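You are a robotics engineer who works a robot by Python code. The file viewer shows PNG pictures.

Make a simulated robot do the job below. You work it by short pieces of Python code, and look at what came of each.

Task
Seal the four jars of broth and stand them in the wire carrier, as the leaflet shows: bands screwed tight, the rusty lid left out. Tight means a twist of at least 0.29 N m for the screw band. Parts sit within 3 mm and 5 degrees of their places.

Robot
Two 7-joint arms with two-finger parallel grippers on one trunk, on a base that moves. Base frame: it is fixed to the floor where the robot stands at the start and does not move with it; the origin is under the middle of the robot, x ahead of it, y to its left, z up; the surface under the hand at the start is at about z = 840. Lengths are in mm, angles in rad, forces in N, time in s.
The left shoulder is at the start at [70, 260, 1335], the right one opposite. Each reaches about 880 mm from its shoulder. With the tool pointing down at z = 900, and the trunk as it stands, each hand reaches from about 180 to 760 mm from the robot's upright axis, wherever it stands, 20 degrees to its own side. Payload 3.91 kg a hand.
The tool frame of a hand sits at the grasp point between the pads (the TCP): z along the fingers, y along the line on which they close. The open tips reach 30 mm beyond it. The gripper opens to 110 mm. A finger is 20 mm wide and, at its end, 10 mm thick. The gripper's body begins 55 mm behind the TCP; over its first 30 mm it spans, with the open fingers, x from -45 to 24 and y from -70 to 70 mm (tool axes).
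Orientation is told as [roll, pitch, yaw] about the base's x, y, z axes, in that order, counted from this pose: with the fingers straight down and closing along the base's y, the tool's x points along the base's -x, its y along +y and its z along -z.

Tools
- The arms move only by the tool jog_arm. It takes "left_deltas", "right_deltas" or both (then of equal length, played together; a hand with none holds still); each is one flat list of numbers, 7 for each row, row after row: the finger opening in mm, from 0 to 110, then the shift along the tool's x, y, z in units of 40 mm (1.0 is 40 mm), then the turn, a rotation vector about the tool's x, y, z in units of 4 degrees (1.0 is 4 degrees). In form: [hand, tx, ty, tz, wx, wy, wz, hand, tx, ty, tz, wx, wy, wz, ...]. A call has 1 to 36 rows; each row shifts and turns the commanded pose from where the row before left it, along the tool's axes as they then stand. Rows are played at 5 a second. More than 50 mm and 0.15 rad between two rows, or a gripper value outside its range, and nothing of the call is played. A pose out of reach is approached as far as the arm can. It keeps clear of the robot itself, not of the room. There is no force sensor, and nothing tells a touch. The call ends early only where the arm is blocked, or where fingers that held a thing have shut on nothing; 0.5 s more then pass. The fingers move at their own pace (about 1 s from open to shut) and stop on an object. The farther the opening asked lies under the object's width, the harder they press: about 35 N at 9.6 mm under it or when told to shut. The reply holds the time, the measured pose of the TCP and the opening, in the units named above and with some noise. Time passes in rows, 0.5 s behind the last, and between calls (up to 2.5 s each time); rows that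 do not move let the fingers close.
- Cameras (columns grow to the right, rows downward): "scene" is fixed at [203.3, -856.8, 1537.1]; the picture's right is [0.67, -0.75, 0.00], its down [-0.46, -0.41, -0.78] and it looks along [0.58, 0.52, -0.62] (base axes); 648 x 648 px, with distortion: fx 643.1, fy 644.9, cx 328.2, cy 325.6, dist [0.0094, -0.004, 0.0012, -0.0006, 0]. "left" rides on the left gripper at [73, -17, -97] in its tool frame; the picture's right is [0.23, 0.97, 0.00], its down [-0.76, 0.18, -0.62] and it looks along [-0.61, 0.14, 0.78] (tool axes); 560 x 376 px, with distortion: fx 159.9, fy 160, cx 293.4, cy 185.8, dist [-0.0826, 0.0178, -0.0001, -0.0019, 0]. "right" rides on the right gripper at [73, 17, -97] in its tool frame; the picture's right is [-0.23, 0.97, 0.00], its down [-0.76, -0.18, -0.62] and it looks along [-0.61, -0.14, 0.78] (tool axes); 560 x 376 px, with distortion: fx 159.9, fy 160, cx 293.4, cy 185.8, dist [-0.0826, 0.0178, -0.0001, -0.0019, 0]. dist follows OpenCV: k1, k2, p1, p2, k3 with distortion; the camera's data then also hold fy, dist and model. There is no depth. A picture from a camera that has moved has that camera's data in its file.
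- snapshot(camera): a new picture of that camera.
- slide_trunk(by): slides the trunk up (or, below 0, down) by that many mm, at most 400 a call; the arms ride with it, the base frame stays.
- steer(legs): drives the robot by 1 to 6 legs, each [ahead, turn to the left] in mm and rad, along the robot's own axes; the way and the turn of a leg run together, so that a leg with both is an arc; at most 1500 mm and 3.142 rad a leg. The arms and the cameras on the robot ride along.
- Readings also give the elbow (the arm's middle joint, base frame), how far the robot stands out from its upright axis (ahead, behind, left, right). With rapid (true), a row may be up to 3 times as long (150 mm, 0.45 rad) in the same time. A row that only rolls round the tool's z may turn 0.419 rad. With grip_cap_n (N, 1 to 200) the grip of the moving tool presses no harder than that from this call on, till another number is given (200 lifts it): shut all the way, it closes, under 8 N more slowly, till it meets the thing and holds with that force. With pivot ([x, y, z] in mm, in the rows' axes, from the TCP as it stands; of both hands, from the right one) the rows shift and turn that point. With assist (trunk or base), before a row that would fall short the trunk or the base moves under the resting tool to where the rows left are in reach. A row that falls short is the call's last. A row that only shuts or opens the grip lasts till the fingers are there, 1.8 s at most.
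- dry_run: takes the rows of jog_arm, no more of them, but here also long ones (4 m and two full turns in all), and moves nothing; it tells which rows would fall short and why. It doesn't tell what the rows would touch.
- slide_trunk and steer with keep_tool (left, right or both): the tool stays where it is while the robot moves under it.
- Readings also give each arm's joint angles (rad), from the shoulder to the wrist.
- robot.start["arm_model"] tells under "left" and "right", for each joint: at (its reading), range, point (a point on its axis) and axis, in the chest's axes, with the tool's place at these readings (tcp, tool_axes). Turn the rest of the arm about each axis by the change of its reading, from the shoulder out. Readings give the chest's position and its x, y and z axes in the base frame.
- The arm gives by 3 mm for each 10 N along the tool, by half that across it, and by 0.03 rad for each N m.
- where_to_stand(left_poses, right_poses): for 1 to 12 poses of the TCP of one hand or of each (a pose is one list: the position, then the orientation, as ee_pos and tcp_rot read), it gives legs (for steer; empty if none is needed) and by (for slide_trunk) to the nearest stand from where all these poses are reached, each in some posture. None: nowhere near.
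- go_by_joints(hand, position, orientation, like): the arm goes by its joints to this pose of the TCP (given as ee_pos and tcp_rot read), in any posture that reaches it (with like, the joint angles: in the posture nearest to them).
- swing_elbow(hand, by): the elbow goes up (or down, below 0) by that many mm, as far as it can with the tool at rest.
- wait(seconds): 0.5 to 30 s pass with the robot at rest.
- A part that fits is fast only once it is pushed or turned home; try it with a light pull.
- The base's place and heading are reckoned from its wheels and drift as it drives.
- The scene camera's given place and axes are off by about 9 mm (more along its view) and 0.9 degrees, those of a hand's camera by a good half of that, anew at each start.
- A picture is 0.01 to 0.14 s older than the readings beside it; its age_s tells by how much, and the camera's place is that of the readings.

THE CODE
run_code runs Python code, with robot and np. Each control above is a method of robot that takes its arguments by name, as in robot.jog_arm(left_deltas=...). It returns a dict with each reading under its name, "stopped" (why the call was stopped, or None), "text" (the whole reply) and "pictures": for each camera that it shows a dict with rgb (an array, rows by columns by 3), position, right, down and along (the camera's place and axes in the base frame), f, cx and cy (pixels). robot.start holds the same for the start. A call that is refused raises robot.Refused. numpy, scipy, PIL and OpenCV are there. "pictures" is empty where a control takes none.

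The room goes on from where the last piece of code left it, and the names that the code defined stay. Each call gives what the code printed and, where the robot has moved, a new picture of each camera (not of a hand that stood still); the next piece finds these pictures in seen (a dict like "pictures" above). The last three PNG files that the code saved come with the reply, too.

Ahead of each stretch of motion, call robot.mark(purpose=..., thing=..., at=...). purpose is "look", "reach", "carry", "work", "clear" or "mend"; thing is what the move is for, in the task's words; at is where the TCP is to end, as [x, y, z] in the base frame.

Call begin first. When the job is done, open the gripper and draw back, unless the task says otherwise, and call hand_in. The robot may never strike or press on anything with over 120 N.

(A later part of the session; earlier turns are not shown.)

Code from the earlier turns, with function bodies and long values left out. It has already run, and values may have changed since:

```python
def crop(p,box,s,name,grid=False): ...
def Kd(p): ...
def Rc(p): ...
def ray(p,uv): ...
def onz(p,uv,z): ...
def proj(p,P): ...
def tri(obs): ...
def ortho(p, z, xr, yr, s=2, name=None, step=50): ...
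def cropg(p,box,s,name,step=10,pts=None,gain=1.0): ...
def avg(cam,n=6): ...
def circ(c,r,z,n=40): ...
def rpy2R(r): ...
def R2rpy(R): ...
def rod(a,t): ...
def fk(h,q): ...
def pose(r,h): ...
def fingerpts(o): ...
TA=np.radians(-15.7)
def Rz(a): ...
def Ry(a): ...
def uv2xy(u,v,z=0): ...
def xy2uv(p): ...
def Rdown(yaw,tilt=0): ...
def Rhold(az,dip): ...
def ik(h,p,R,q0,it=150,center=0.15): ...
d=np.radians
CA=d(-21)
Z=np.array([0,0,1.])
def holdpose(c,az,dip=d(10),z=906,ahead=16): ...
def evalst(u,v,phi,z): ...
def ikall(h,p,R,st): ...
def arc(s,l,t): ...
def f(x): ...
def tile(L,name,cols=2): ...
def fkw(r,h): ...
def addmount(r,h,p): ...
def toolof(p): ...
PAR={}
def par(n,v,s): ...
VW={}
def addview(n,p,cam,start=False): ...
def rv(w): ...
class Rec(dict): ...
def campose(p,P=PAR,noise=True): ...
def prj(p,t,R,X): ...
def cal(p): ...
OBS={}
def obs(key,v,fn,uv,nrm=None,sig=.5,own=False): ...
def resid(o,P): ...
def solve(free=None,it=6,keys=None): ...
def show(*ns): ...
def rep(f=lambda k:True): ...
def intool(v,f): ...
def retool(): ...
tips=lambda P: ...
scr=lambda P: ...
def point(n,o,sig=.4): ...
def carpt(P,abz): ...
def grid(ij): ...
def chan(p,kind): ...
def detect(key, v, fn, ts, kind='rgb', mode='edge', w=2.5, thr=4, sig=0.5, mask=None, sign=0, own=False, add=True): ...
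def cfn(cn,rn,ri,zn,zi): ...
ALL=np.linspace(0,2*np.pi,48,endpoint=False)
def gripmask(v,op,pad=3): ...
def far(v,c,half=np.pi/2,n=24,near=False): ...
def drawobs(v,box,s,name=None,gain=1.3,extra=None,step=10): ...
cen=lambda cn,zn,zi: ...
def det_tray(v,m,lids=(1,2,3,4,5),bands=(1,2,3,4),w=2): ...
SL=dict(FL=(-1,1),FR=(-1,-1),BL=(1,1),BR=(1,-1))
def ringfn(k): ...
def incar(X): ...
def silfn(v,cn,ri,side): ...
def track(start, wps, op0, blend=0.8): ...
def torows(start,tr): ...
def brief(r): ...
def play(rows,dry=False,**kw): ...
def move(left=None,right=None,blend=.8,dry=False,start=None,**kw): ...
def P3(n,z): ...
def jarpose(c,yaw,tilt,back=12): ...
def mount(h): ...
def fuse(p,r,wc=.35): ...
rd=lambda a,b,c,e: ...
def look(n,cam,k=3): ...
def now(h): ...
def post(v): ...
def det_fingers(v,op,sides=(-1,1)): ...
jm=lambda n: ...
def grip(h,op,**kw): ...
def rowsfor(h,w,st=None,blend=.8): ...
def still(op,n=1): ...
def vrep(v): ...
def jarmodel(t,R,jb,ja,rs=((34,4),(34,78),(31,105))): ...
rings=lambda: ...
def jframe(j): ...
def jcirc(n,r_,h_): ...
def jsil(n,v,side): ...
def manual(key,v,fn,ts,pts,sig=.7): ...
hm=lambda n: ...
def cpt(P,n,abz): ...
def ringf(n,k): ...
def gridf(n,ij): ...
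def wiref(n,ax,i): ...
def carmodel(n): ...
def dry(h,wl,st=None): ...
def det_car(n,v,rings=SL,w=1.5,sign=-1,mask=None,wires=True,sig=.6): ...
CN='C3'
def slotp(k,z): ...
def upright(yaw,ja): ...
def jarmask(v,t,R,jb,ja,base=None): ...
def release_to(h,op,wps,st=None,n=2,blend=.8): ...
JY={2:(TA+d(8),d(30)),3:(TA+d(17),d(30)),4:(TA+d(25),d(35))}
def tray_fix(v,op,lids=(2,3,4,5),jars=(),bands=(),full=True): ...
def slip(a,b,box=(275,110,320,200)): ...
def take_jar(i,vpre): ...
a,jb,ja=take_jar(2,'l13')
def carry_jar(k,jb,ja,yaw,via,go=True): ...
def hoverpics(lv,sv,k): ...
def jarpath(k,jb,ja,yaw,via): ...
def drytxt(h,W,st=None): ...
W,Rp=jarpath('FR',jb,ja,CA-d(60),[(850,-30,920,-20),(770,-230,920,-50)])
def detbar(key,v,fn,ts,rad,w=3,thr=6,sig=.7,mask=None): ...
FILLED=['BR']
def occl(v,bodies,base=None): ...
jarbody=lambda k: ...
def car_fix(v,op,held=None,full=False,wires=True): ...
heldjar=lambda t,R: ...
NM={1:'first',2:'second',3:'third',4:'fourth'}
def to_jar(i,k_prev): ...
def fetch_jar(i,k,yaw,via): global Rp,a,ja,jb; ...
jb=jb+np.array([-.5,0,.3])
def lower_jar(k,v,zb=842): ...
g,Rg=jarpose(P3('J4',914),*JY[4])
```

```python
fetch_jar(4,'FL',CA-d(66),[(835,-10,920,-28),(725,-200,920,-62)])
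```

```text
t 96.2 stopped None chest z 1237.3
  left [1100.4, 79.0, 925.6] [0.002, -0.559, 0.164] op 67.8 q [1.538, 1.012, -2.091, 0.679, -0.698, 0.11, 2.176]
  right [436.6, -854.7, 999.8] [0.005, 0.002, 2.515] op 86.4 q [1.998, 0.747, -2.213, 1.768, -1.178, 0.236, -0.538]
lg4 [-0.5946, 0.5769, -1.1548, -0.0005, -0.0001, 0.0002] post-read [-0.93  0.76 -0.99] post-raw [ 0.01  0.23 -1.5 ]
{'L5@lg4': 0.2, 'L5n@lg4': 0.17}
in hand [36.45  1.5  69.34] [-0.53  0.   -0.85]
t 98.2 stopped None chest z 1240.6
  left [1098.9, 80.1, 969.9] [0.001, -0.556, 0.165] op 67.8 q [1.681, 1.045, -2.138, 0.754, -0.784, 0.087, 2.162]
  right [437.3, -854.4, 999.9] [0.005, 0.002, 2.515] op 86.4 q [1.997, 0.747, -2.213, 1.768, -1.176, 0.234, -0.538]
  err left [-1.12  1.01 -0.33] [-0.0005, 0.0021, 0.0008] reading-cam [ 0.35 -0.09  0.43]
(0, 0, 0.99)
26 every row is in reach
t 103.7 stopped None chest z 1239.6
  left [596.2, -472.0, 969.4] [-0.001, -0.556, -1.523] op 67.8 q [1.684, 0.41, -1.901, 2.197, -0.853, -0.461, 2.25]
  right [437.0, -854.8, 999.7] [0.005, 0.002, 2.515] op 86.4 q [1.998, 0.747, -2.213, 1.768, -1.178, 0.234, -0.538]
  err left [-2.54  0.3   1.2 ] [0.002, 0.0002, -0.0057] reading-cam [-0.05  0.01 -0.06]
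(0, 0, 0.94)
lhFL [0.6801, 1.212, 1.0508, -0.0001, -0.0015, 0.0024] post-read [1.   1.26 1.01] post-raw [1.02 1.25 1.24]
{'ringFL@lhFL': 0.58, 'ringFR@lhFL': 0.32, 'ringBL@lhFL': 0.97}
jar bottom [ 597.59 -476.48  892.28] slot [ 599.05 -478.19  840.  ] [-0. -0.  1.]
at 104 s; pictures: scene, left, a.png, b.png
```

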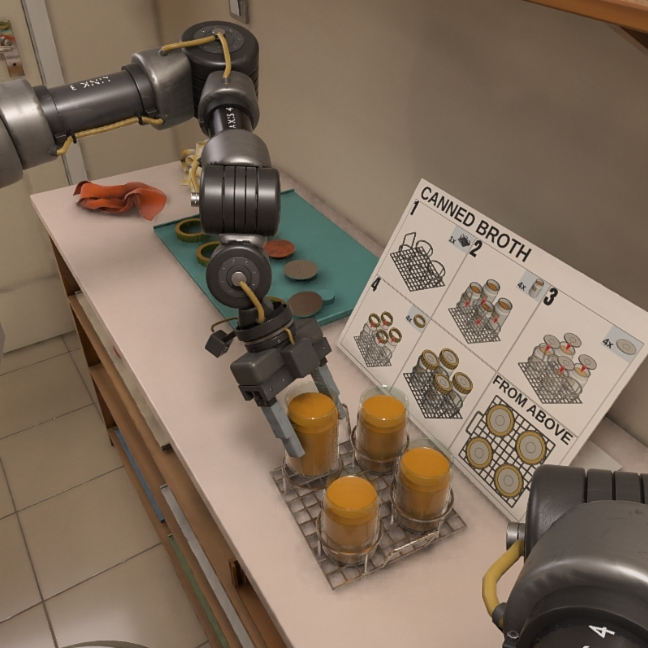

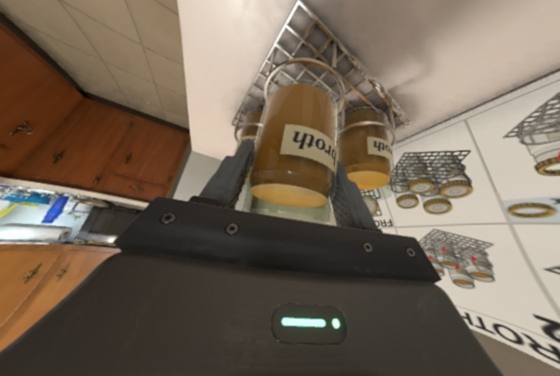

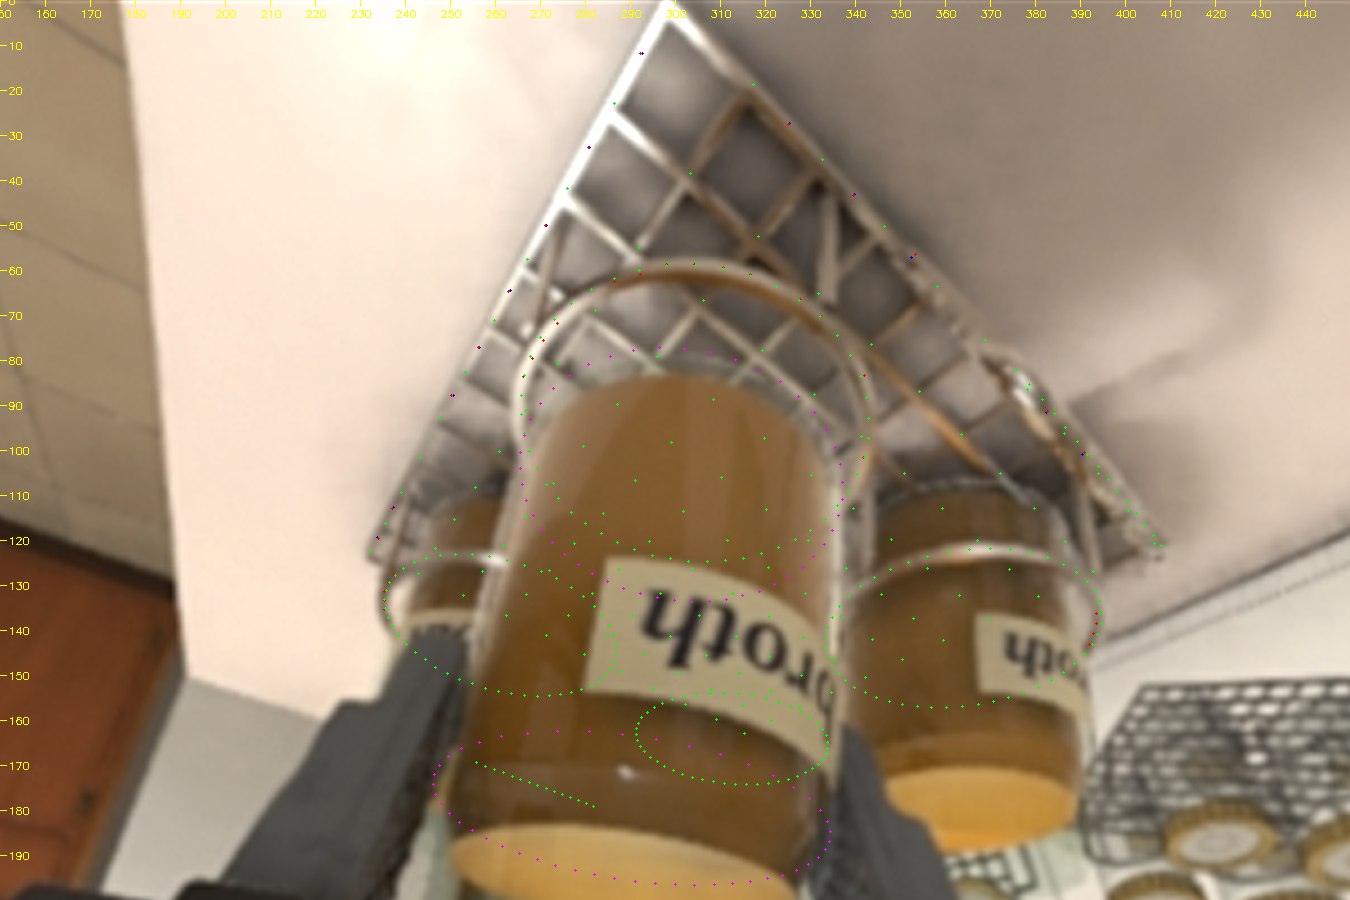

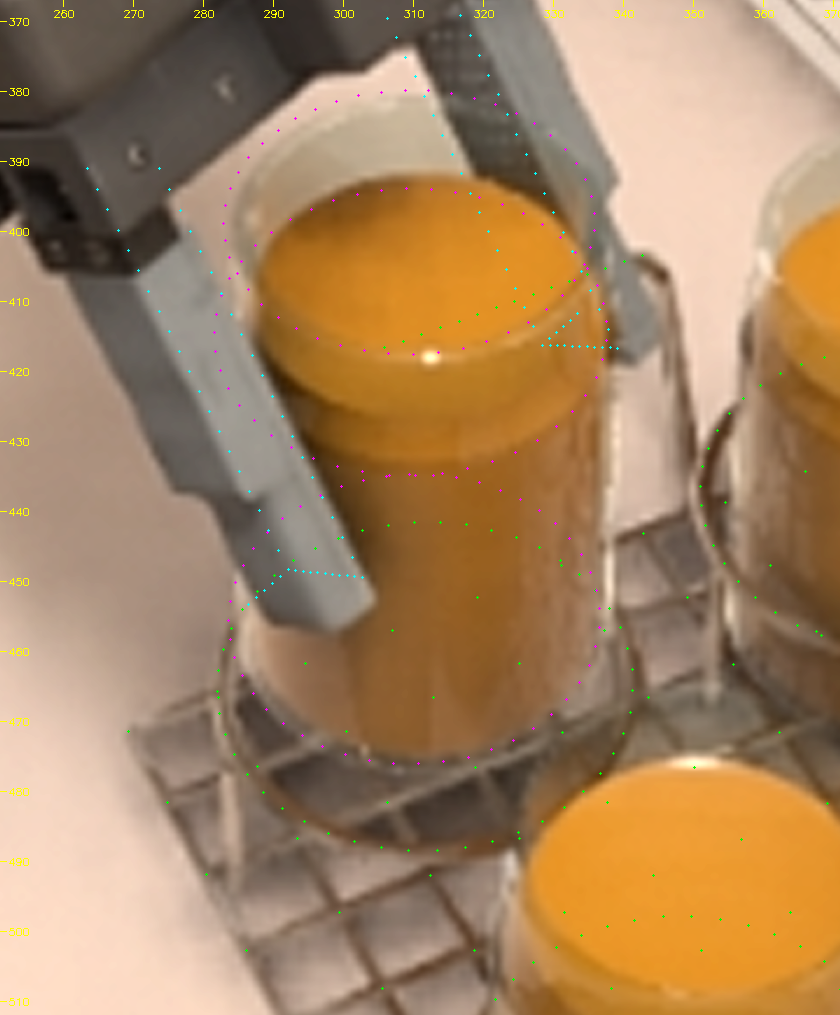

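```python
jb=jb+1.2*np.array([-.85,0,.53])
lower_jar('FL','lhFL')
```

```text
t 106.1 stopped None chest z 1239.7
  left [598.8, -473.5, 921.2] [-0.001, -0.56, -1.514] op 67.8 q [1.569, 0.412, -1.948, 2.131, -0.768, -0.543, 2.126]
  right [436.5, -855.0, 999.4] [0.003, 0.002, 2.515] op 86.4 q [1.995, 0.747, -2.213, 1.768, -1.176, 0.232, -0.538]
  err left [ 0.35 -2.24  1.51] [-0.0012, -0.0015, 0.0043] reading-cam [ 0.1  -0.24  0.44]
ldFL [0.4748, 1.4753, -0.4989, 0.0006, 0.0, 0.0007] post-read [ 0.78  1.68 -0.14] post-raw [ 0.14  1.21 -1.35]
{'ringFL@ldFL': 0.5, 'ringBL@ldFL': 0.18}
jar bottom [ 600.11 -478.95  842.95] slot [ 599.05 -478.19  840.  ] [-0.  0.  1.]
at 106 s; pictures: scene, left, a.png
```

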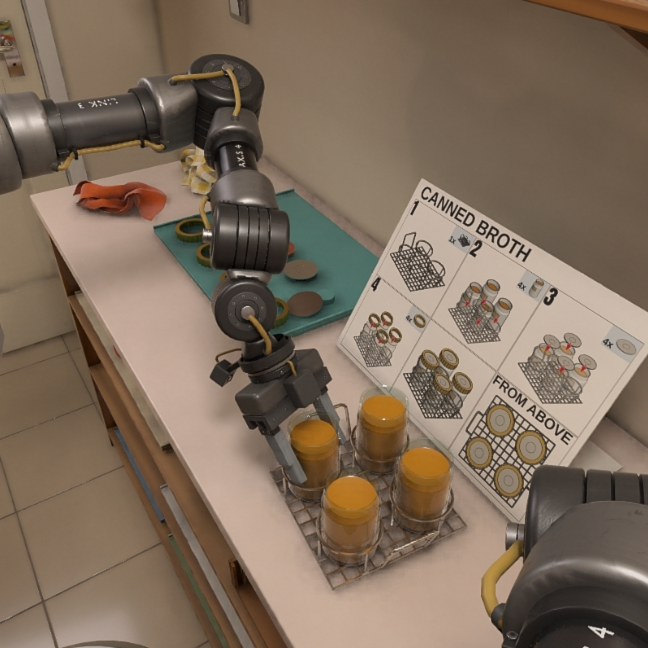

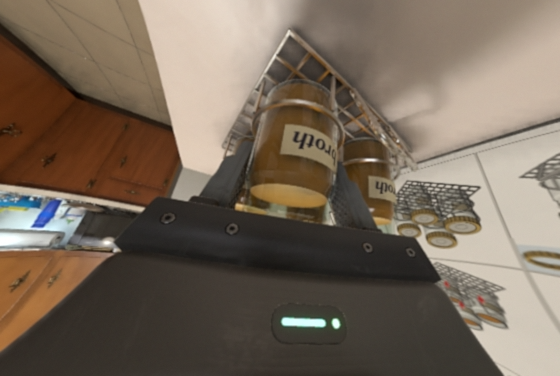

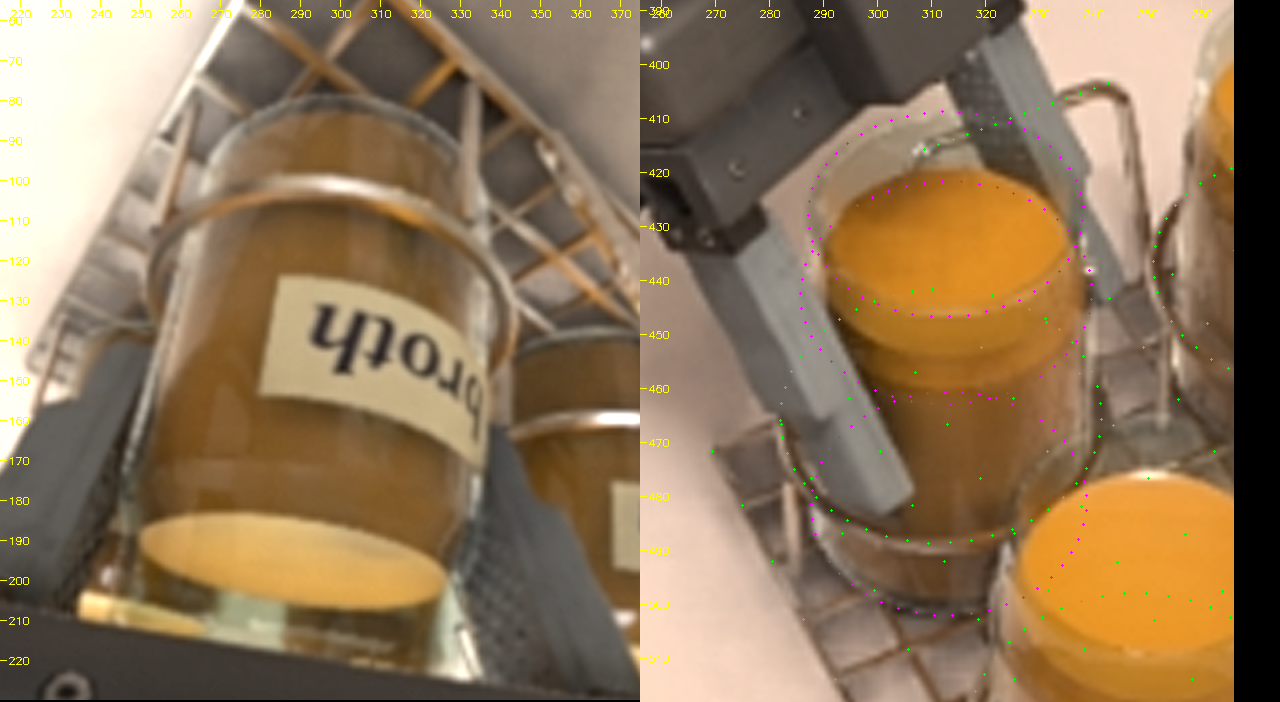

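```python
t,R=now('left'); robot.mark(purpose='clear',thing='fourth jar of broth',at=(t-R[:,2]*75).tolist())
play({'left':still(82,2)}); FILLED.append('FL')
RL=Rdown(CA-d(55)); t,R=now('left'); g=P3('L2',PAR['lid'][1]+26.5)
W=[dict(p=t-R[:,2]*75,v=140),dict(p=uv2xy(800,-30,975),R=Rdown(CA-d(60),d(12))),dict(p=g+Z*55,R=RL),dict(p=g+Z*22,v=90)]
n_,tx=drytxt('left',W); print(n_,tx); assert 'every' in tx
robot.mark(purpose='reach',thing='first lid',at=g.tolist()); move(left=W)
look('lL2','left'); look('sL2','scene'); tray_fix('lL2',82,bands=(2,)); show('lid','L2','left')
t,R=post('lL2'); print(R.T@(P3('L2',PAR['lid'][1])-t))
drawobs('lL2',(60,0,480,240),3.3,'a.png',gain=1.5,extra=[circ(PAR['B1'],37,861.2)]);
```

```text
t 107.6 stopped None chest z 1239.6
  left [599.5, -473.5, 918.3] [-0.002, -0.562, -1.513] op 81.7 q [1.562, 0.414, -1.95, 2.128, -0.763, -0.545, 2.115]
  right [436.6, -854.8, 999.8] [0.003, 0.002, 2.515] op 86.4 q [1.997, 0.747, -2.213, 1.768, -1.176, 0.232, -0.538]
19 every row is in reach
t 111.6 stopped None chest z 1239.4
  left [932.7, -130.1, 908.9] [0.0, -0.005, -1.328] op 81.7 q [1.723, 0.853, -2.178, 1.227, -1.131, 0.257, 1.204]
  right [436.9, -854.7, 999.8] [0.005, 0.002, 2.515] op 86.4 q [1.997, 0.747, -2.213, 1.768, -1.176, 0.234, -0.538]
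  err left [ 0.69  1.19 -1.91] [-0.0051, -0.002, -0.0022] reading-cam [0.92 0.58 0.78]
lL2 [0.6845, 0.2329, 0.3905, 0.0, -0.0022, -0.0001] post-read [ 0.54 -0.8   1.25] post-raw [ 1.53  2.15 -1.  ]
{'L2@lL2': 0.19, 'L2n@lL2': 0.23, 'L3@lL2': 0.23, 'L3n@lL2': 0.2, 'L4n@lL2': 0.2, 'B2@lL2': 0.52, 'B2i@lL2': 0.55}
lid [32.71, 863.16, 862.95] +- [0.0, 0.4, 0.4]
L2 [931.4, -132.54] +- [0.4, 0.3]
left [1.1561, 0.2462, 5.498, -0.0098, 0.0044, -0.0098] +- [0.141, 0.187, 0.214, 0.001, 0.001, 0.001]
[-0.87 -2.32 46.99]
at 112 s; pictures: scene, left, a.png
```

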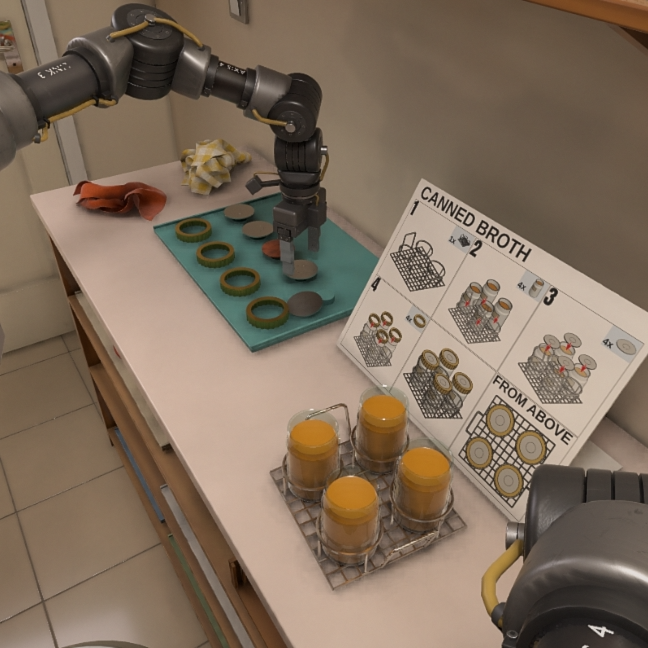

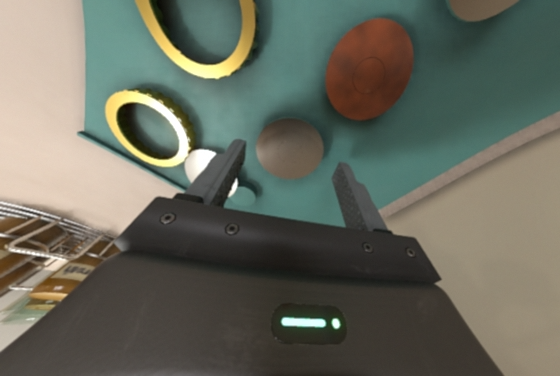

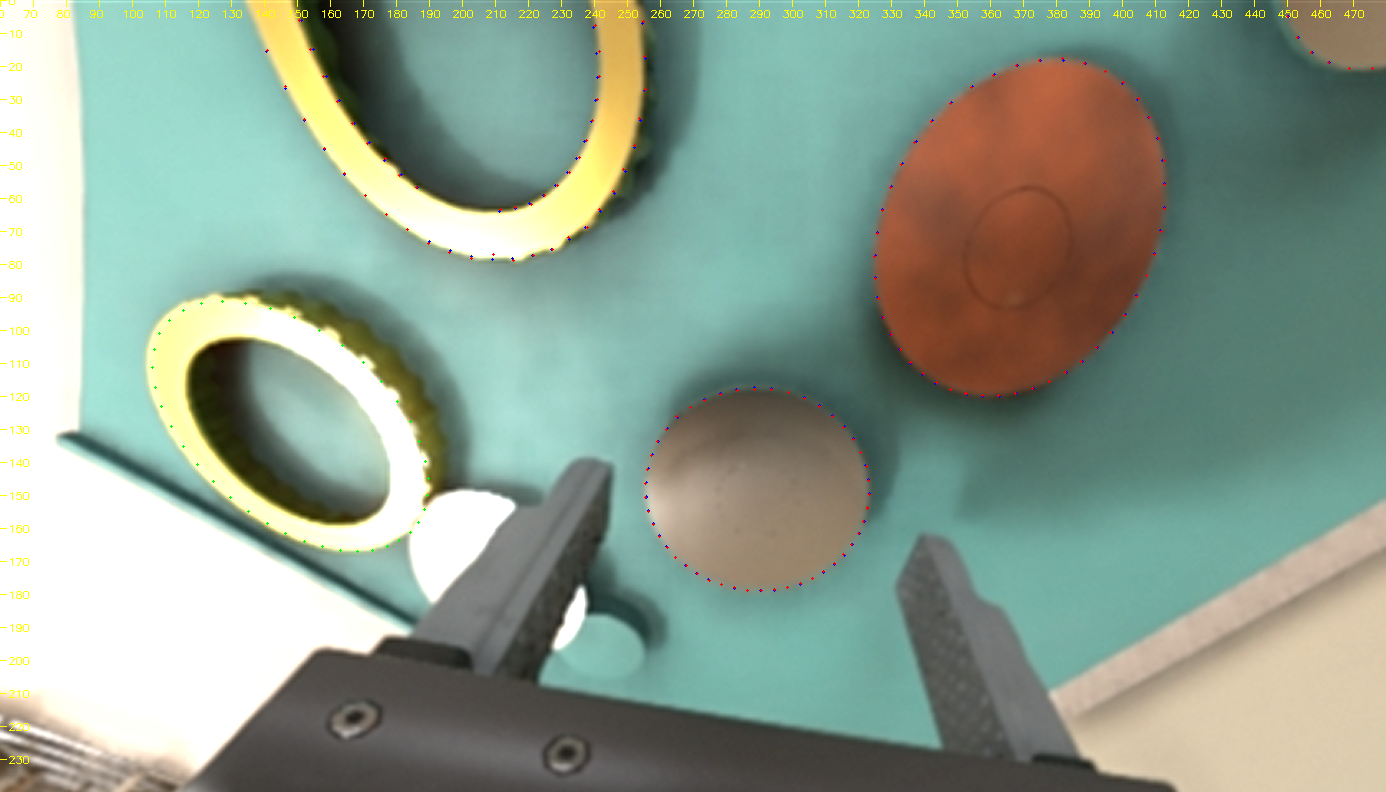

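```python
def discf(n,r_,h_=0):
    return jcirc(n,r_,h_)
def fit_lid(v,n,guess,tilt=(0,0),st=.02,mask=None,w0=4,kind='rgb',sign=0):
    par(n,np.r_[guess,tilt],[6,6,6,st,st])
    for it in range(3):
        detect(n,v,discf(n,PAR['lid'][0]),ALL,kind,sign=sign,w=w0 if it==0 else 1.5,mask=mask); solve([n],3)
    t,R=post(v); c,a_,_,_=jframe(PAR[n]); o=OBS[(n,v)]
    print(n,'in hand',R.T@(c-t),'normal',(R.T@a_).round(3).tolist(),'n',len(o['uv']),'rms',round(float(np.sqrt(np.mean(resid(o,PAR)**2))*o['sig']),2)); return R.T@(c-t),R.T@a_
g=P3('L2',PAR['lid'][1]+25.3)
r=play({'left':np.vstack([rowsfor('left',[dict(p=g,R=RL,v=45)],post('lL2'),.6),still(82),still(0,6)])},grip_cap_n=15)
look('lL2g','left'); tray_fix('lL2g',65,lids=(3,4),bands=(2,),full=False)
hl,hn=fit_lid('lL2g','D2g',P3('L2',863),mask=gripmask('lL2g',66,1))
drawobs('lL2g',(225,110,365,215),7,'a.png',gain=1.5);
```

```text
t 115.4 stopped None chest z 1239.4
  left [931.2, -134.0, 887.9] [-0.005, 0.005, -1.327] op 63.4 q [1.67, 0.836, -2.173, 1.201, -1.101, 0.25, 1.204]
  right [436.7, -854.7, 999.8] [0.005, 0.002, 2.515] op 86.4 q [1.997, 0.747, -2.213, 1.768, -1.176, 0.234, -0.538]
lL2g [0.5666, 1.0665, 0.2245, 0.0007, -0.0018, -0.0019] post-read [0.39 1.25 0.39] post-raw [ 1.03  0.75 -0.05]
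{'L3@lL2g': 0.17, 'L3n@lL2g': 0.18, 'B2@lL2g': 0.59, 'B2i@lL2g': 0.7}
D2g in hand [ 0.5   0.37 25.44] normal [-0.007, 0.003, -1.0] n 39 rms 0.31
at 115 s; pictures: scene, left, a.png
```

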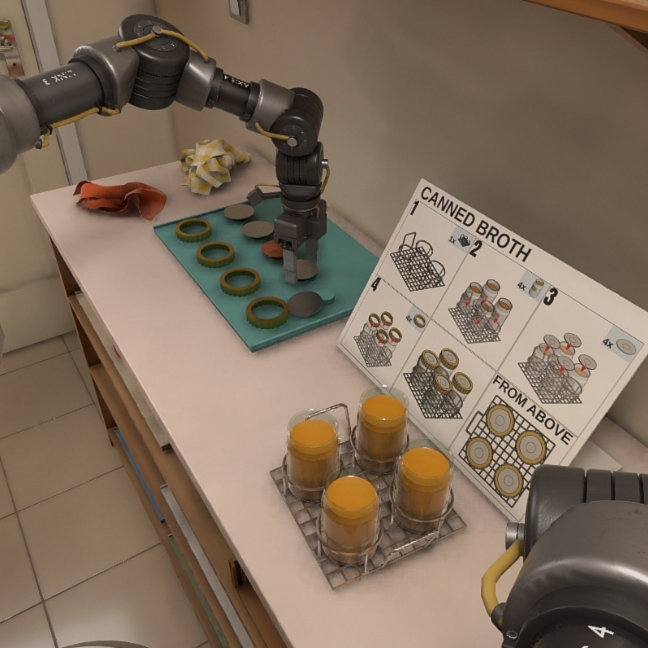

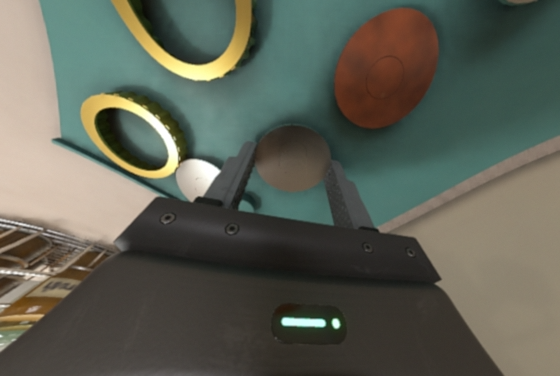

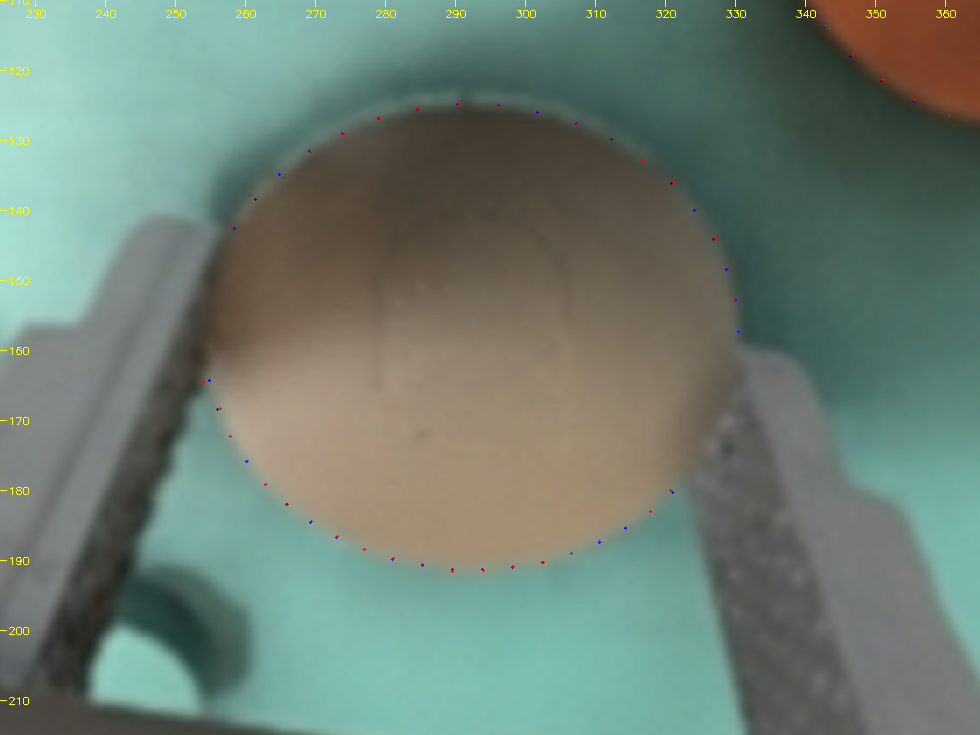

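```python
par('K',[31.2,947.5,28.5,930,28.5],[.5,1.5,2,6,2])   # rim r, rim z, broth r, broth z, inner r
for k,e in dict(BR=(-.5,0),FR=(.3,-.3),BL=(-.1,0),FL=(1,-.8)).items(): par('K'+k,slotp(k,0)[:2]+e,1.2 if k=='BR' else .8)
def det_jars_scene(v,ks=SL,w=2):
    for k in ks:
        n='K'+k
        detect(n+'t',v,cfn(n,'K',0,'K',1),far(v,PAR[n],1.7),'rg',sign=1,thr=1.,w=w,sig=.7)
        detect(n+'f',v,cfn(n,'K',2,'K',3),far(v,PAR[n],1.2),'rb',sign=-1,thr=8,w=w+1)
        detect(n+'n',v,cfn(n,'K',4,'K',1),far(v,PAR[n],1.0,near=True),'rb',sign=-1,thr=3,w=w)
        detect(n+'m',v,cfn(n,'K',2,'K',3),far(v,PAR[n],1.0,near=True),'gray',sign=-1,thr=2,w=w,sig=.8)
KN=['K']+['K'+k for k in SL]
for it in range(3):
    det_jars_scene('sL2',w=3 if it==0 else 1.5); solve(KN,3)
show(*KN); print({k:PAR['K'+k]-slotp(k,0)[:2] for k in SL}); rep(lambda k:k[1]=='sL2')
drawobs('sL2',(270,375,470,580),5.5,'a.png',extra=[np.vstack([ringf(CN,k)(PAR,ALL) for k in SL])]);
km=lambda:np.vstack([circ(PAR['K'+k],*PAR['K'][:2]) for k in SL]+[circ(PAR['K'+k],*PAR['K'][2:4]) for k in SL])
drawobs('lhBL',(50,20,270,200),5,'b.png',extra=[km()]);
```

```text
K [31.69, 946.86, 28.54, 930.81, 28.34] +- [0.2, 0.5, 0.1, 0.5, 0.2]
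KFL [599.8, -479.34] +- [0.3, 0.3]
KFR [564.17, -572.26] +- [0.3, 0.3]
KBL [693.18, -515.61] +- [0.4, 0.3]
KBR [655.99, -607.83] +- [0.4, 0.2]
{'FL': array([ 0.86, -0.95]), 'FR': array([ 0.87, -0.44]), 'BL': array([ 0.81, -1.58]), 'BR': array([-0.75, -0.37])}
{'KFLt@sL2': 0.19, 'KFLf@sL2': 0.12, 'KFLn@sL2': 0.13, 'KFLm@sL2': 0.16, 'KFRt@sL2': 0.51, 'KFRf@sL2': 0.24, 'KFRn@sL2': 0.33, 'KFRm@sL2': 0.17, 'KBLt@sL2': 0.24, 'KBLf@sL2': 0.09, 'KBLn@sL2': 0.22, 'KBLm@sL2': 0.16, 'KBRt@sL2': 0.33, 'KBRf@sL2': 0.13, 'KBRn@sL2': 0.14, 'KBRm@sL2': 0.15}
at 115 s; pictures: a.png, b.png
```

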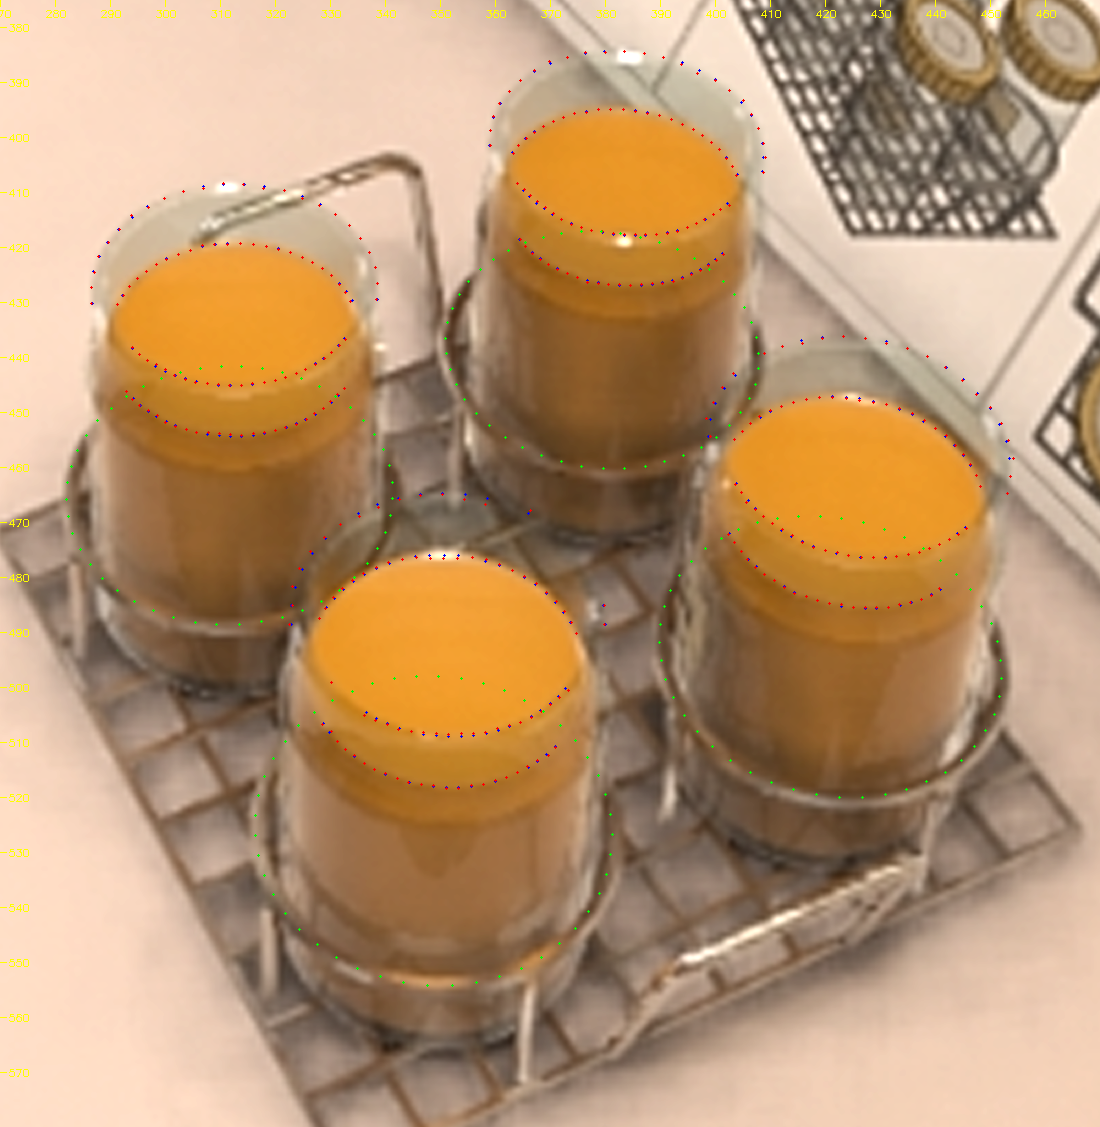

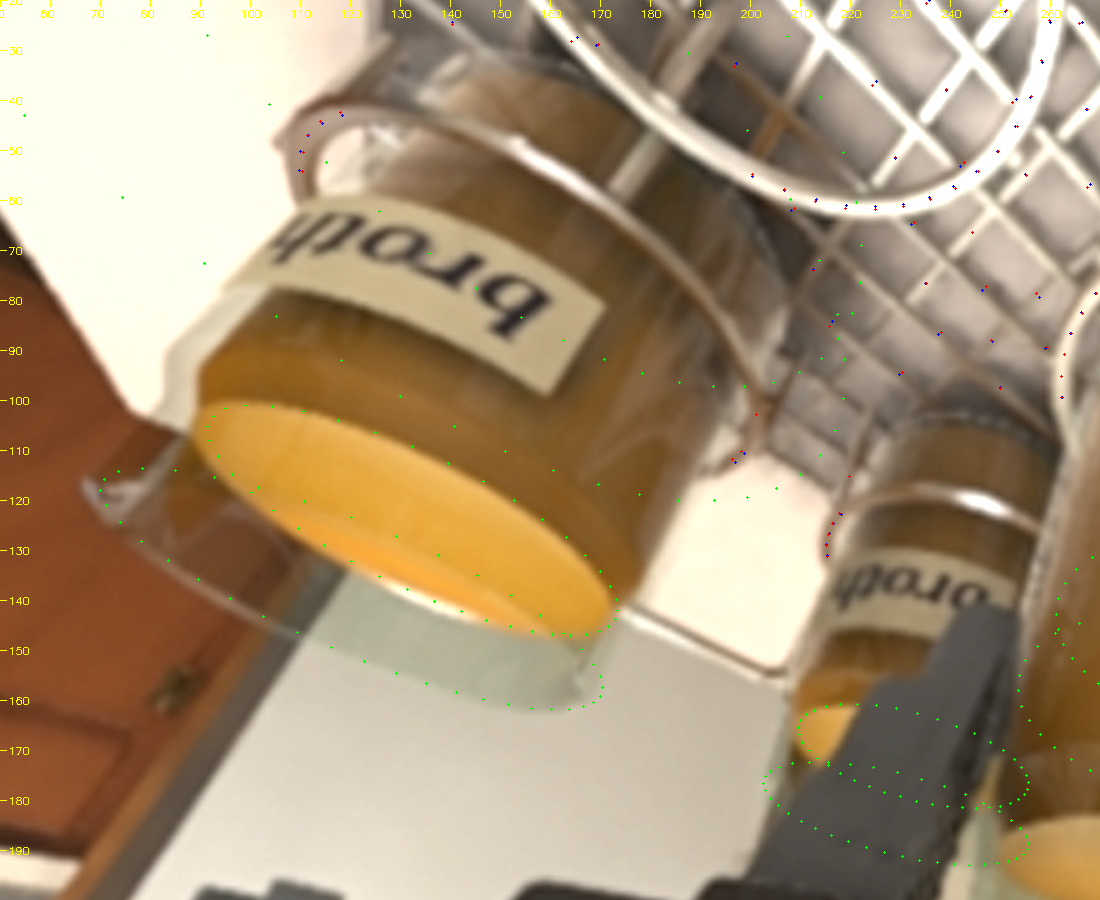

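```python
LIDS=[]
def det_jars_hand(v,ks,m,w=2):
    for k in ks:
        n='K'+k
        detect(n+'t',v,cfn(n,'K',0,'K',1),far(v,PAR[n],1.5),'rg',sign=1,thr=1.5,w=w,sig=1,mask=m)
        detect(n+'f',v,cfn(n,'K',2,'K',3),far(v,PAR[n],1.3),'rb',sign=-1,thr=8,w=w,mask=m)
        detect(n+'m',v,cfn(n,'K',2,'K',3),far(v,PAR[n],1.3,near=True),'gray',sign=-1,thr=3,w=w,sig=.7,mask=m)
def top_fix(v,op,held,ks=None,free=()):
    ks=[k for k in SL if k not in LIDS] if ks is None else ks
    for it in range(4):
        hb_=[held(*post(v))] if held else []; w=[4,2.5,1.5,1.5][it]; gm=gripmask(v,op)
        m=occl(v,[jarbody(k) for k in SL]+hb_,gm)
        for k in SL: detbar('ring'+k,v,ringf(CN,k),ALL,1.6,w=w,mask=m,sig=1)
        det_jars_hand(v,ks,occl(v,hb_+[circ(PAR['K'+k],34,948) for k in LIDS],gm),w)
        solve(['v_'+v]+list(free),it=2)
    vrep(v)
heldlid=lambda t,R:circ(hl,35,hl[2])@R.T+t
def carry_lid(k,nm,R_=None):
    R_=RL if R_ is None else R_
    t,R=now('left'); tgt=P3('K'+k,PAR['K'][1]+20)-R_@hl
    W=[dict(p=t+Z*30,v=110),dict(p=uv2xy(820,-50,1003),R=R_),dict(p=tgt+Z*15+uv2xy(0,20)),dict(p=tgt,v=70)]
    n_,tx=drytxt('left',W); print(n_,tx); assert 'every' in tx
    robot.mark(purpose='carry',thing=nm,at=(tgt-Z*15).tolist()); move(left=W)
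    lid_check(k,'h')
def lid_check(k,tag):
    global hl,hn
    lv,sv=f'll{tag}'+k,f'sl{tag}'+k; look(lv,'left'); look(sv,'scene'); PAR['v_'+lv][:3]=[0,1.2,0]
    top_fix(lv,65,heldlid); t,R=post(lv); a_=R@hn
    hl,hn=fit_lid(lv,f'D{tag}'+k,t+R@hl,a_[:2]/a_[2],st=.01,mask=gripmask(lv,66,1),w0=2)
    print('lid - jar',t+R@hl-P3('K'+k,PAR['K'][1]),'normal',(R@hn).round(3).tolist())
    c=proj(cal(sv),slotp(k,950))[0].astype(int)
    drawobs(lv,(120,0,460,225),4,'a.png',gain=1.1,extra=[km()]); drawobs(sv,(c[0]-55,c[1]-60,c[0]+55,c[1]+40),7,'b.png',extra=[km(),discf(f'D{tag}'+k,32.7)(PAR,ALL),fingerpts(63.5)@R.T+t])
carry_lid('BR','first lid')
```

```text
20 every row is in reach
t 119.7 stopped None chest z 1239.6
  left [656.6, -611.5, 993.9] [0.001, 0.003, -1.327] op 63.4 q [1.812, -0.244, -2.068, 1.025, -1.206, 0.483, 2.1]
  right [436.6, -855.0, 999.7] [0.003, 0.002, 2.515] op 86.4 q [1.997, 0.747, -2.213, 1.768, -1.176, 0.234, -0.538]
  err left [ 0.33 -2.79  1.54] [0.0025, -0.001, -0.0009] reading-cam [-0.43  0.43 -0.06]
llhBR [-0.0526, -0.294, -0.5052, 0.0008, -0.001, 0.0004] post-read [-0.46  0.11 -0.58] post-raw [ 1.05 -0.79 -0.41]
{'ringFR@llhBR': 0.61, 'ringBL@llhBR': 0.71, 'ringBR@llhBR': 0.4, 'KFRt@llhBR': 0.18, 'KFRf@llhBR': 0.19, 'KFRm@llhBR': 0.89, 'KBLt@llhBR': 0.3, 'KBLf@llhBR': 0.25, 'KBLm@llhBR': 0.88}
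DhBR in hand [ 1.7  -0.37 24.61] normal [-0.001, -0.005, -1.0] n 35 rms 0.42
lid - jar [-0.57 -1.92 21.85] normal [-0.006, -0.006, 1.0]
at 120 s; pictures: scene, left, a.png, b.png
```

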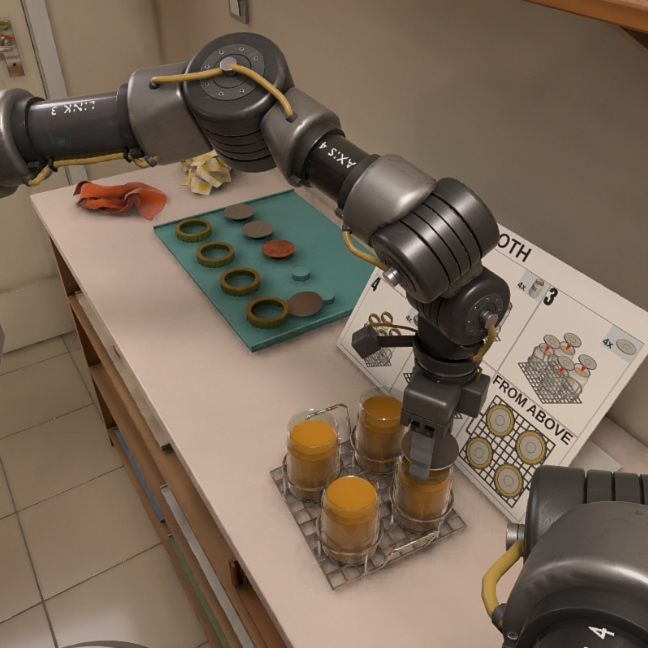

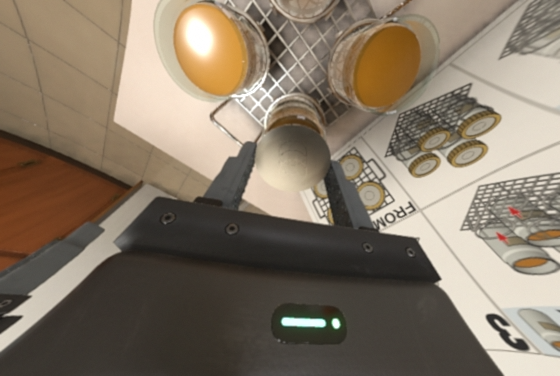

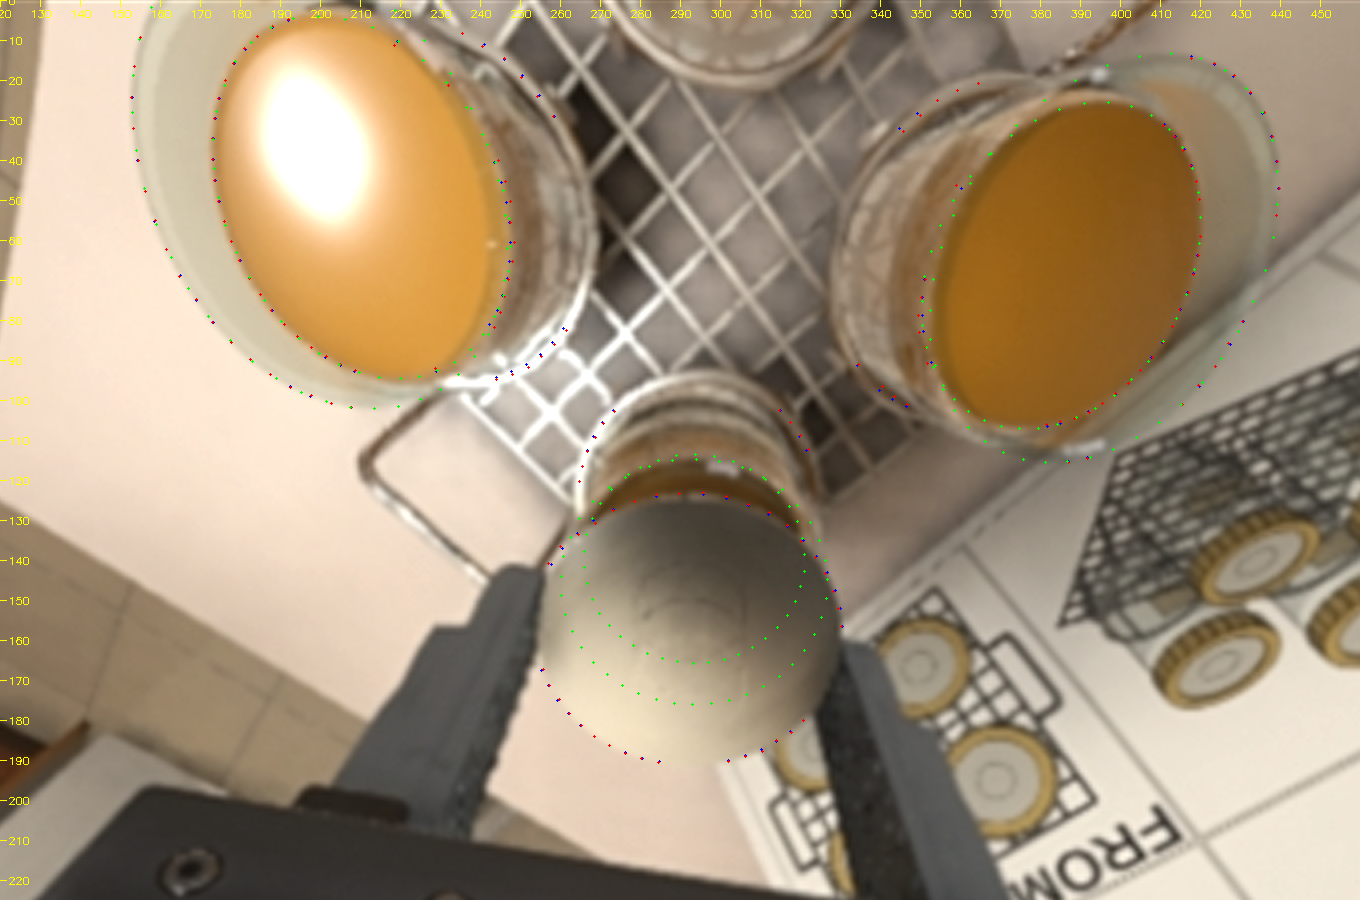

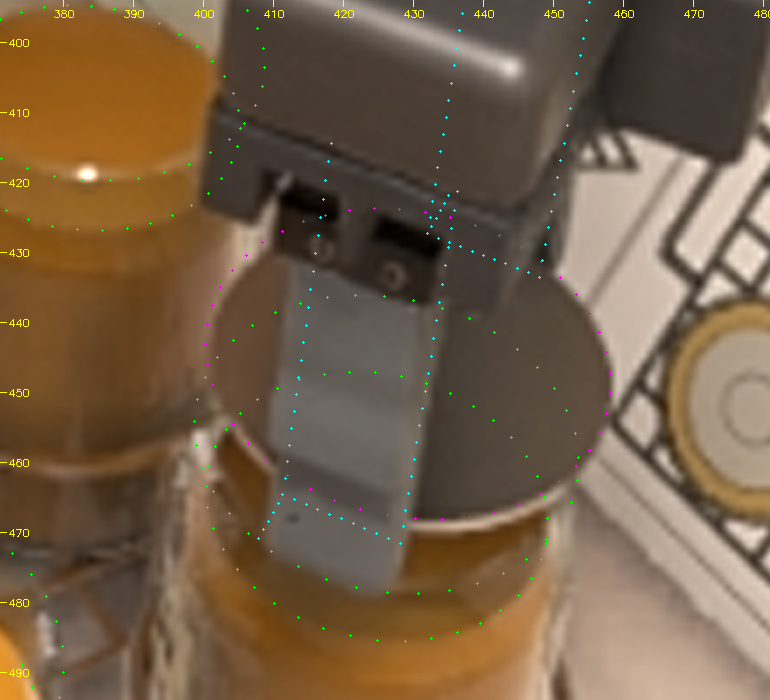

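```python
def det_jars_hand(v,ks,m,w=2):
    for k in ks:
        n='K'+k
        detect(n+'t',v,cfn(n,'K',0,'K',1),far(v,PAR[n],1.5),'rg',sign=1,thr=1.5,w=w,sig=.8,mask=m)
        detect(n+'f',v,cfn(n,'K',2,'K',3),far(v,PAR[n],1.4),'rb',sign=-1,thr=8,w=w,mask=m)
def lower_lid(k,v,R_=None,dz=.6):
    R_=RL if R_ is None else R_
    tgt=P3('K'+k,0)-R_@hl; tgt[2]=PAR['K'][1]+dz-min((R_@[x,0,30])[2] for x in(-6,6))
    move(left=[dict(p=tgt+Z*3,R=R_,v=30),dict(p=tgt,v=10)],start={'left':post(v)},blend=.6)
    lv,sv='lld'+k,'sld'+k; look(lv,'left'); look(sv,'scene'); PAR['v_'+lv][:3]=[0,.8,0]; top_fix(lv,65,heldlid); t,R=post(lv)
    print('lid - jar',t+R@hl-P3('K'+k,PAR['K'][1]),'normal',(R@hn).round(3).tolist())
    c=proj(cal(sv),slotp(k,950))[0].astype(int); lc=jarmodel(t,R,hl,hn,((32.7,0),))
    tile([drawobs(lv,(220,90,370,210),5,None,gain=1.3,extra=[km(),lc]),drawobs(sv,(c[0]-50,c[1]-45,c[0]+50,c[1]+40),7,None,extra=[km(),lc])],'a.png')
hl=np.array([.9,0,25.3]); hn=np.array([0,0,-1.])
lower_lid('BR','llhBR')
```

```text
t 121.1 stopped None chest z 1239.5
  left [655.9, -607.1, 977.7] [-0.004, -0.001, -1.327] op 63.4 q [1.782, -0.225, -2.063, 1.045, -1.189, 0.449, 2.11]
  right [436.6, -854.9, 999.8] [0.003, 0.002, 2.515] op 86.4 q [1.997, 0.747, -2.213, 1.768, -1.176, 0.234, -0.538]
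  err left [-0.45  1.67  0.83] [-0.0022, 0.0042, -0.0006] reading-cam [-0.1   0.12  0.59]
lldBR [0.5065, -0.6118, -0.4063, 0.0003, -0.0008, 0.0012] post-read [ 0.52 -0.47  0.19] post-raw [ 0.91 -0.67 -1.51]
{'ringFR@lldBR': 0.69, 'ringBL@lldBR': 0.75, 'ringBR@lldBR': 0.56, 'KFRt@lldBR': 0.27, 'KFRf@lldBR': 0.21, 'KBLt@lldBR': 0.42, 'KBLf@lldBR': 0.23}
lid - jar [0.12 1.08 5.73] normal [0.003, 0.002, 1.0]
at 121 s; pictures: scene, left, a.png
```

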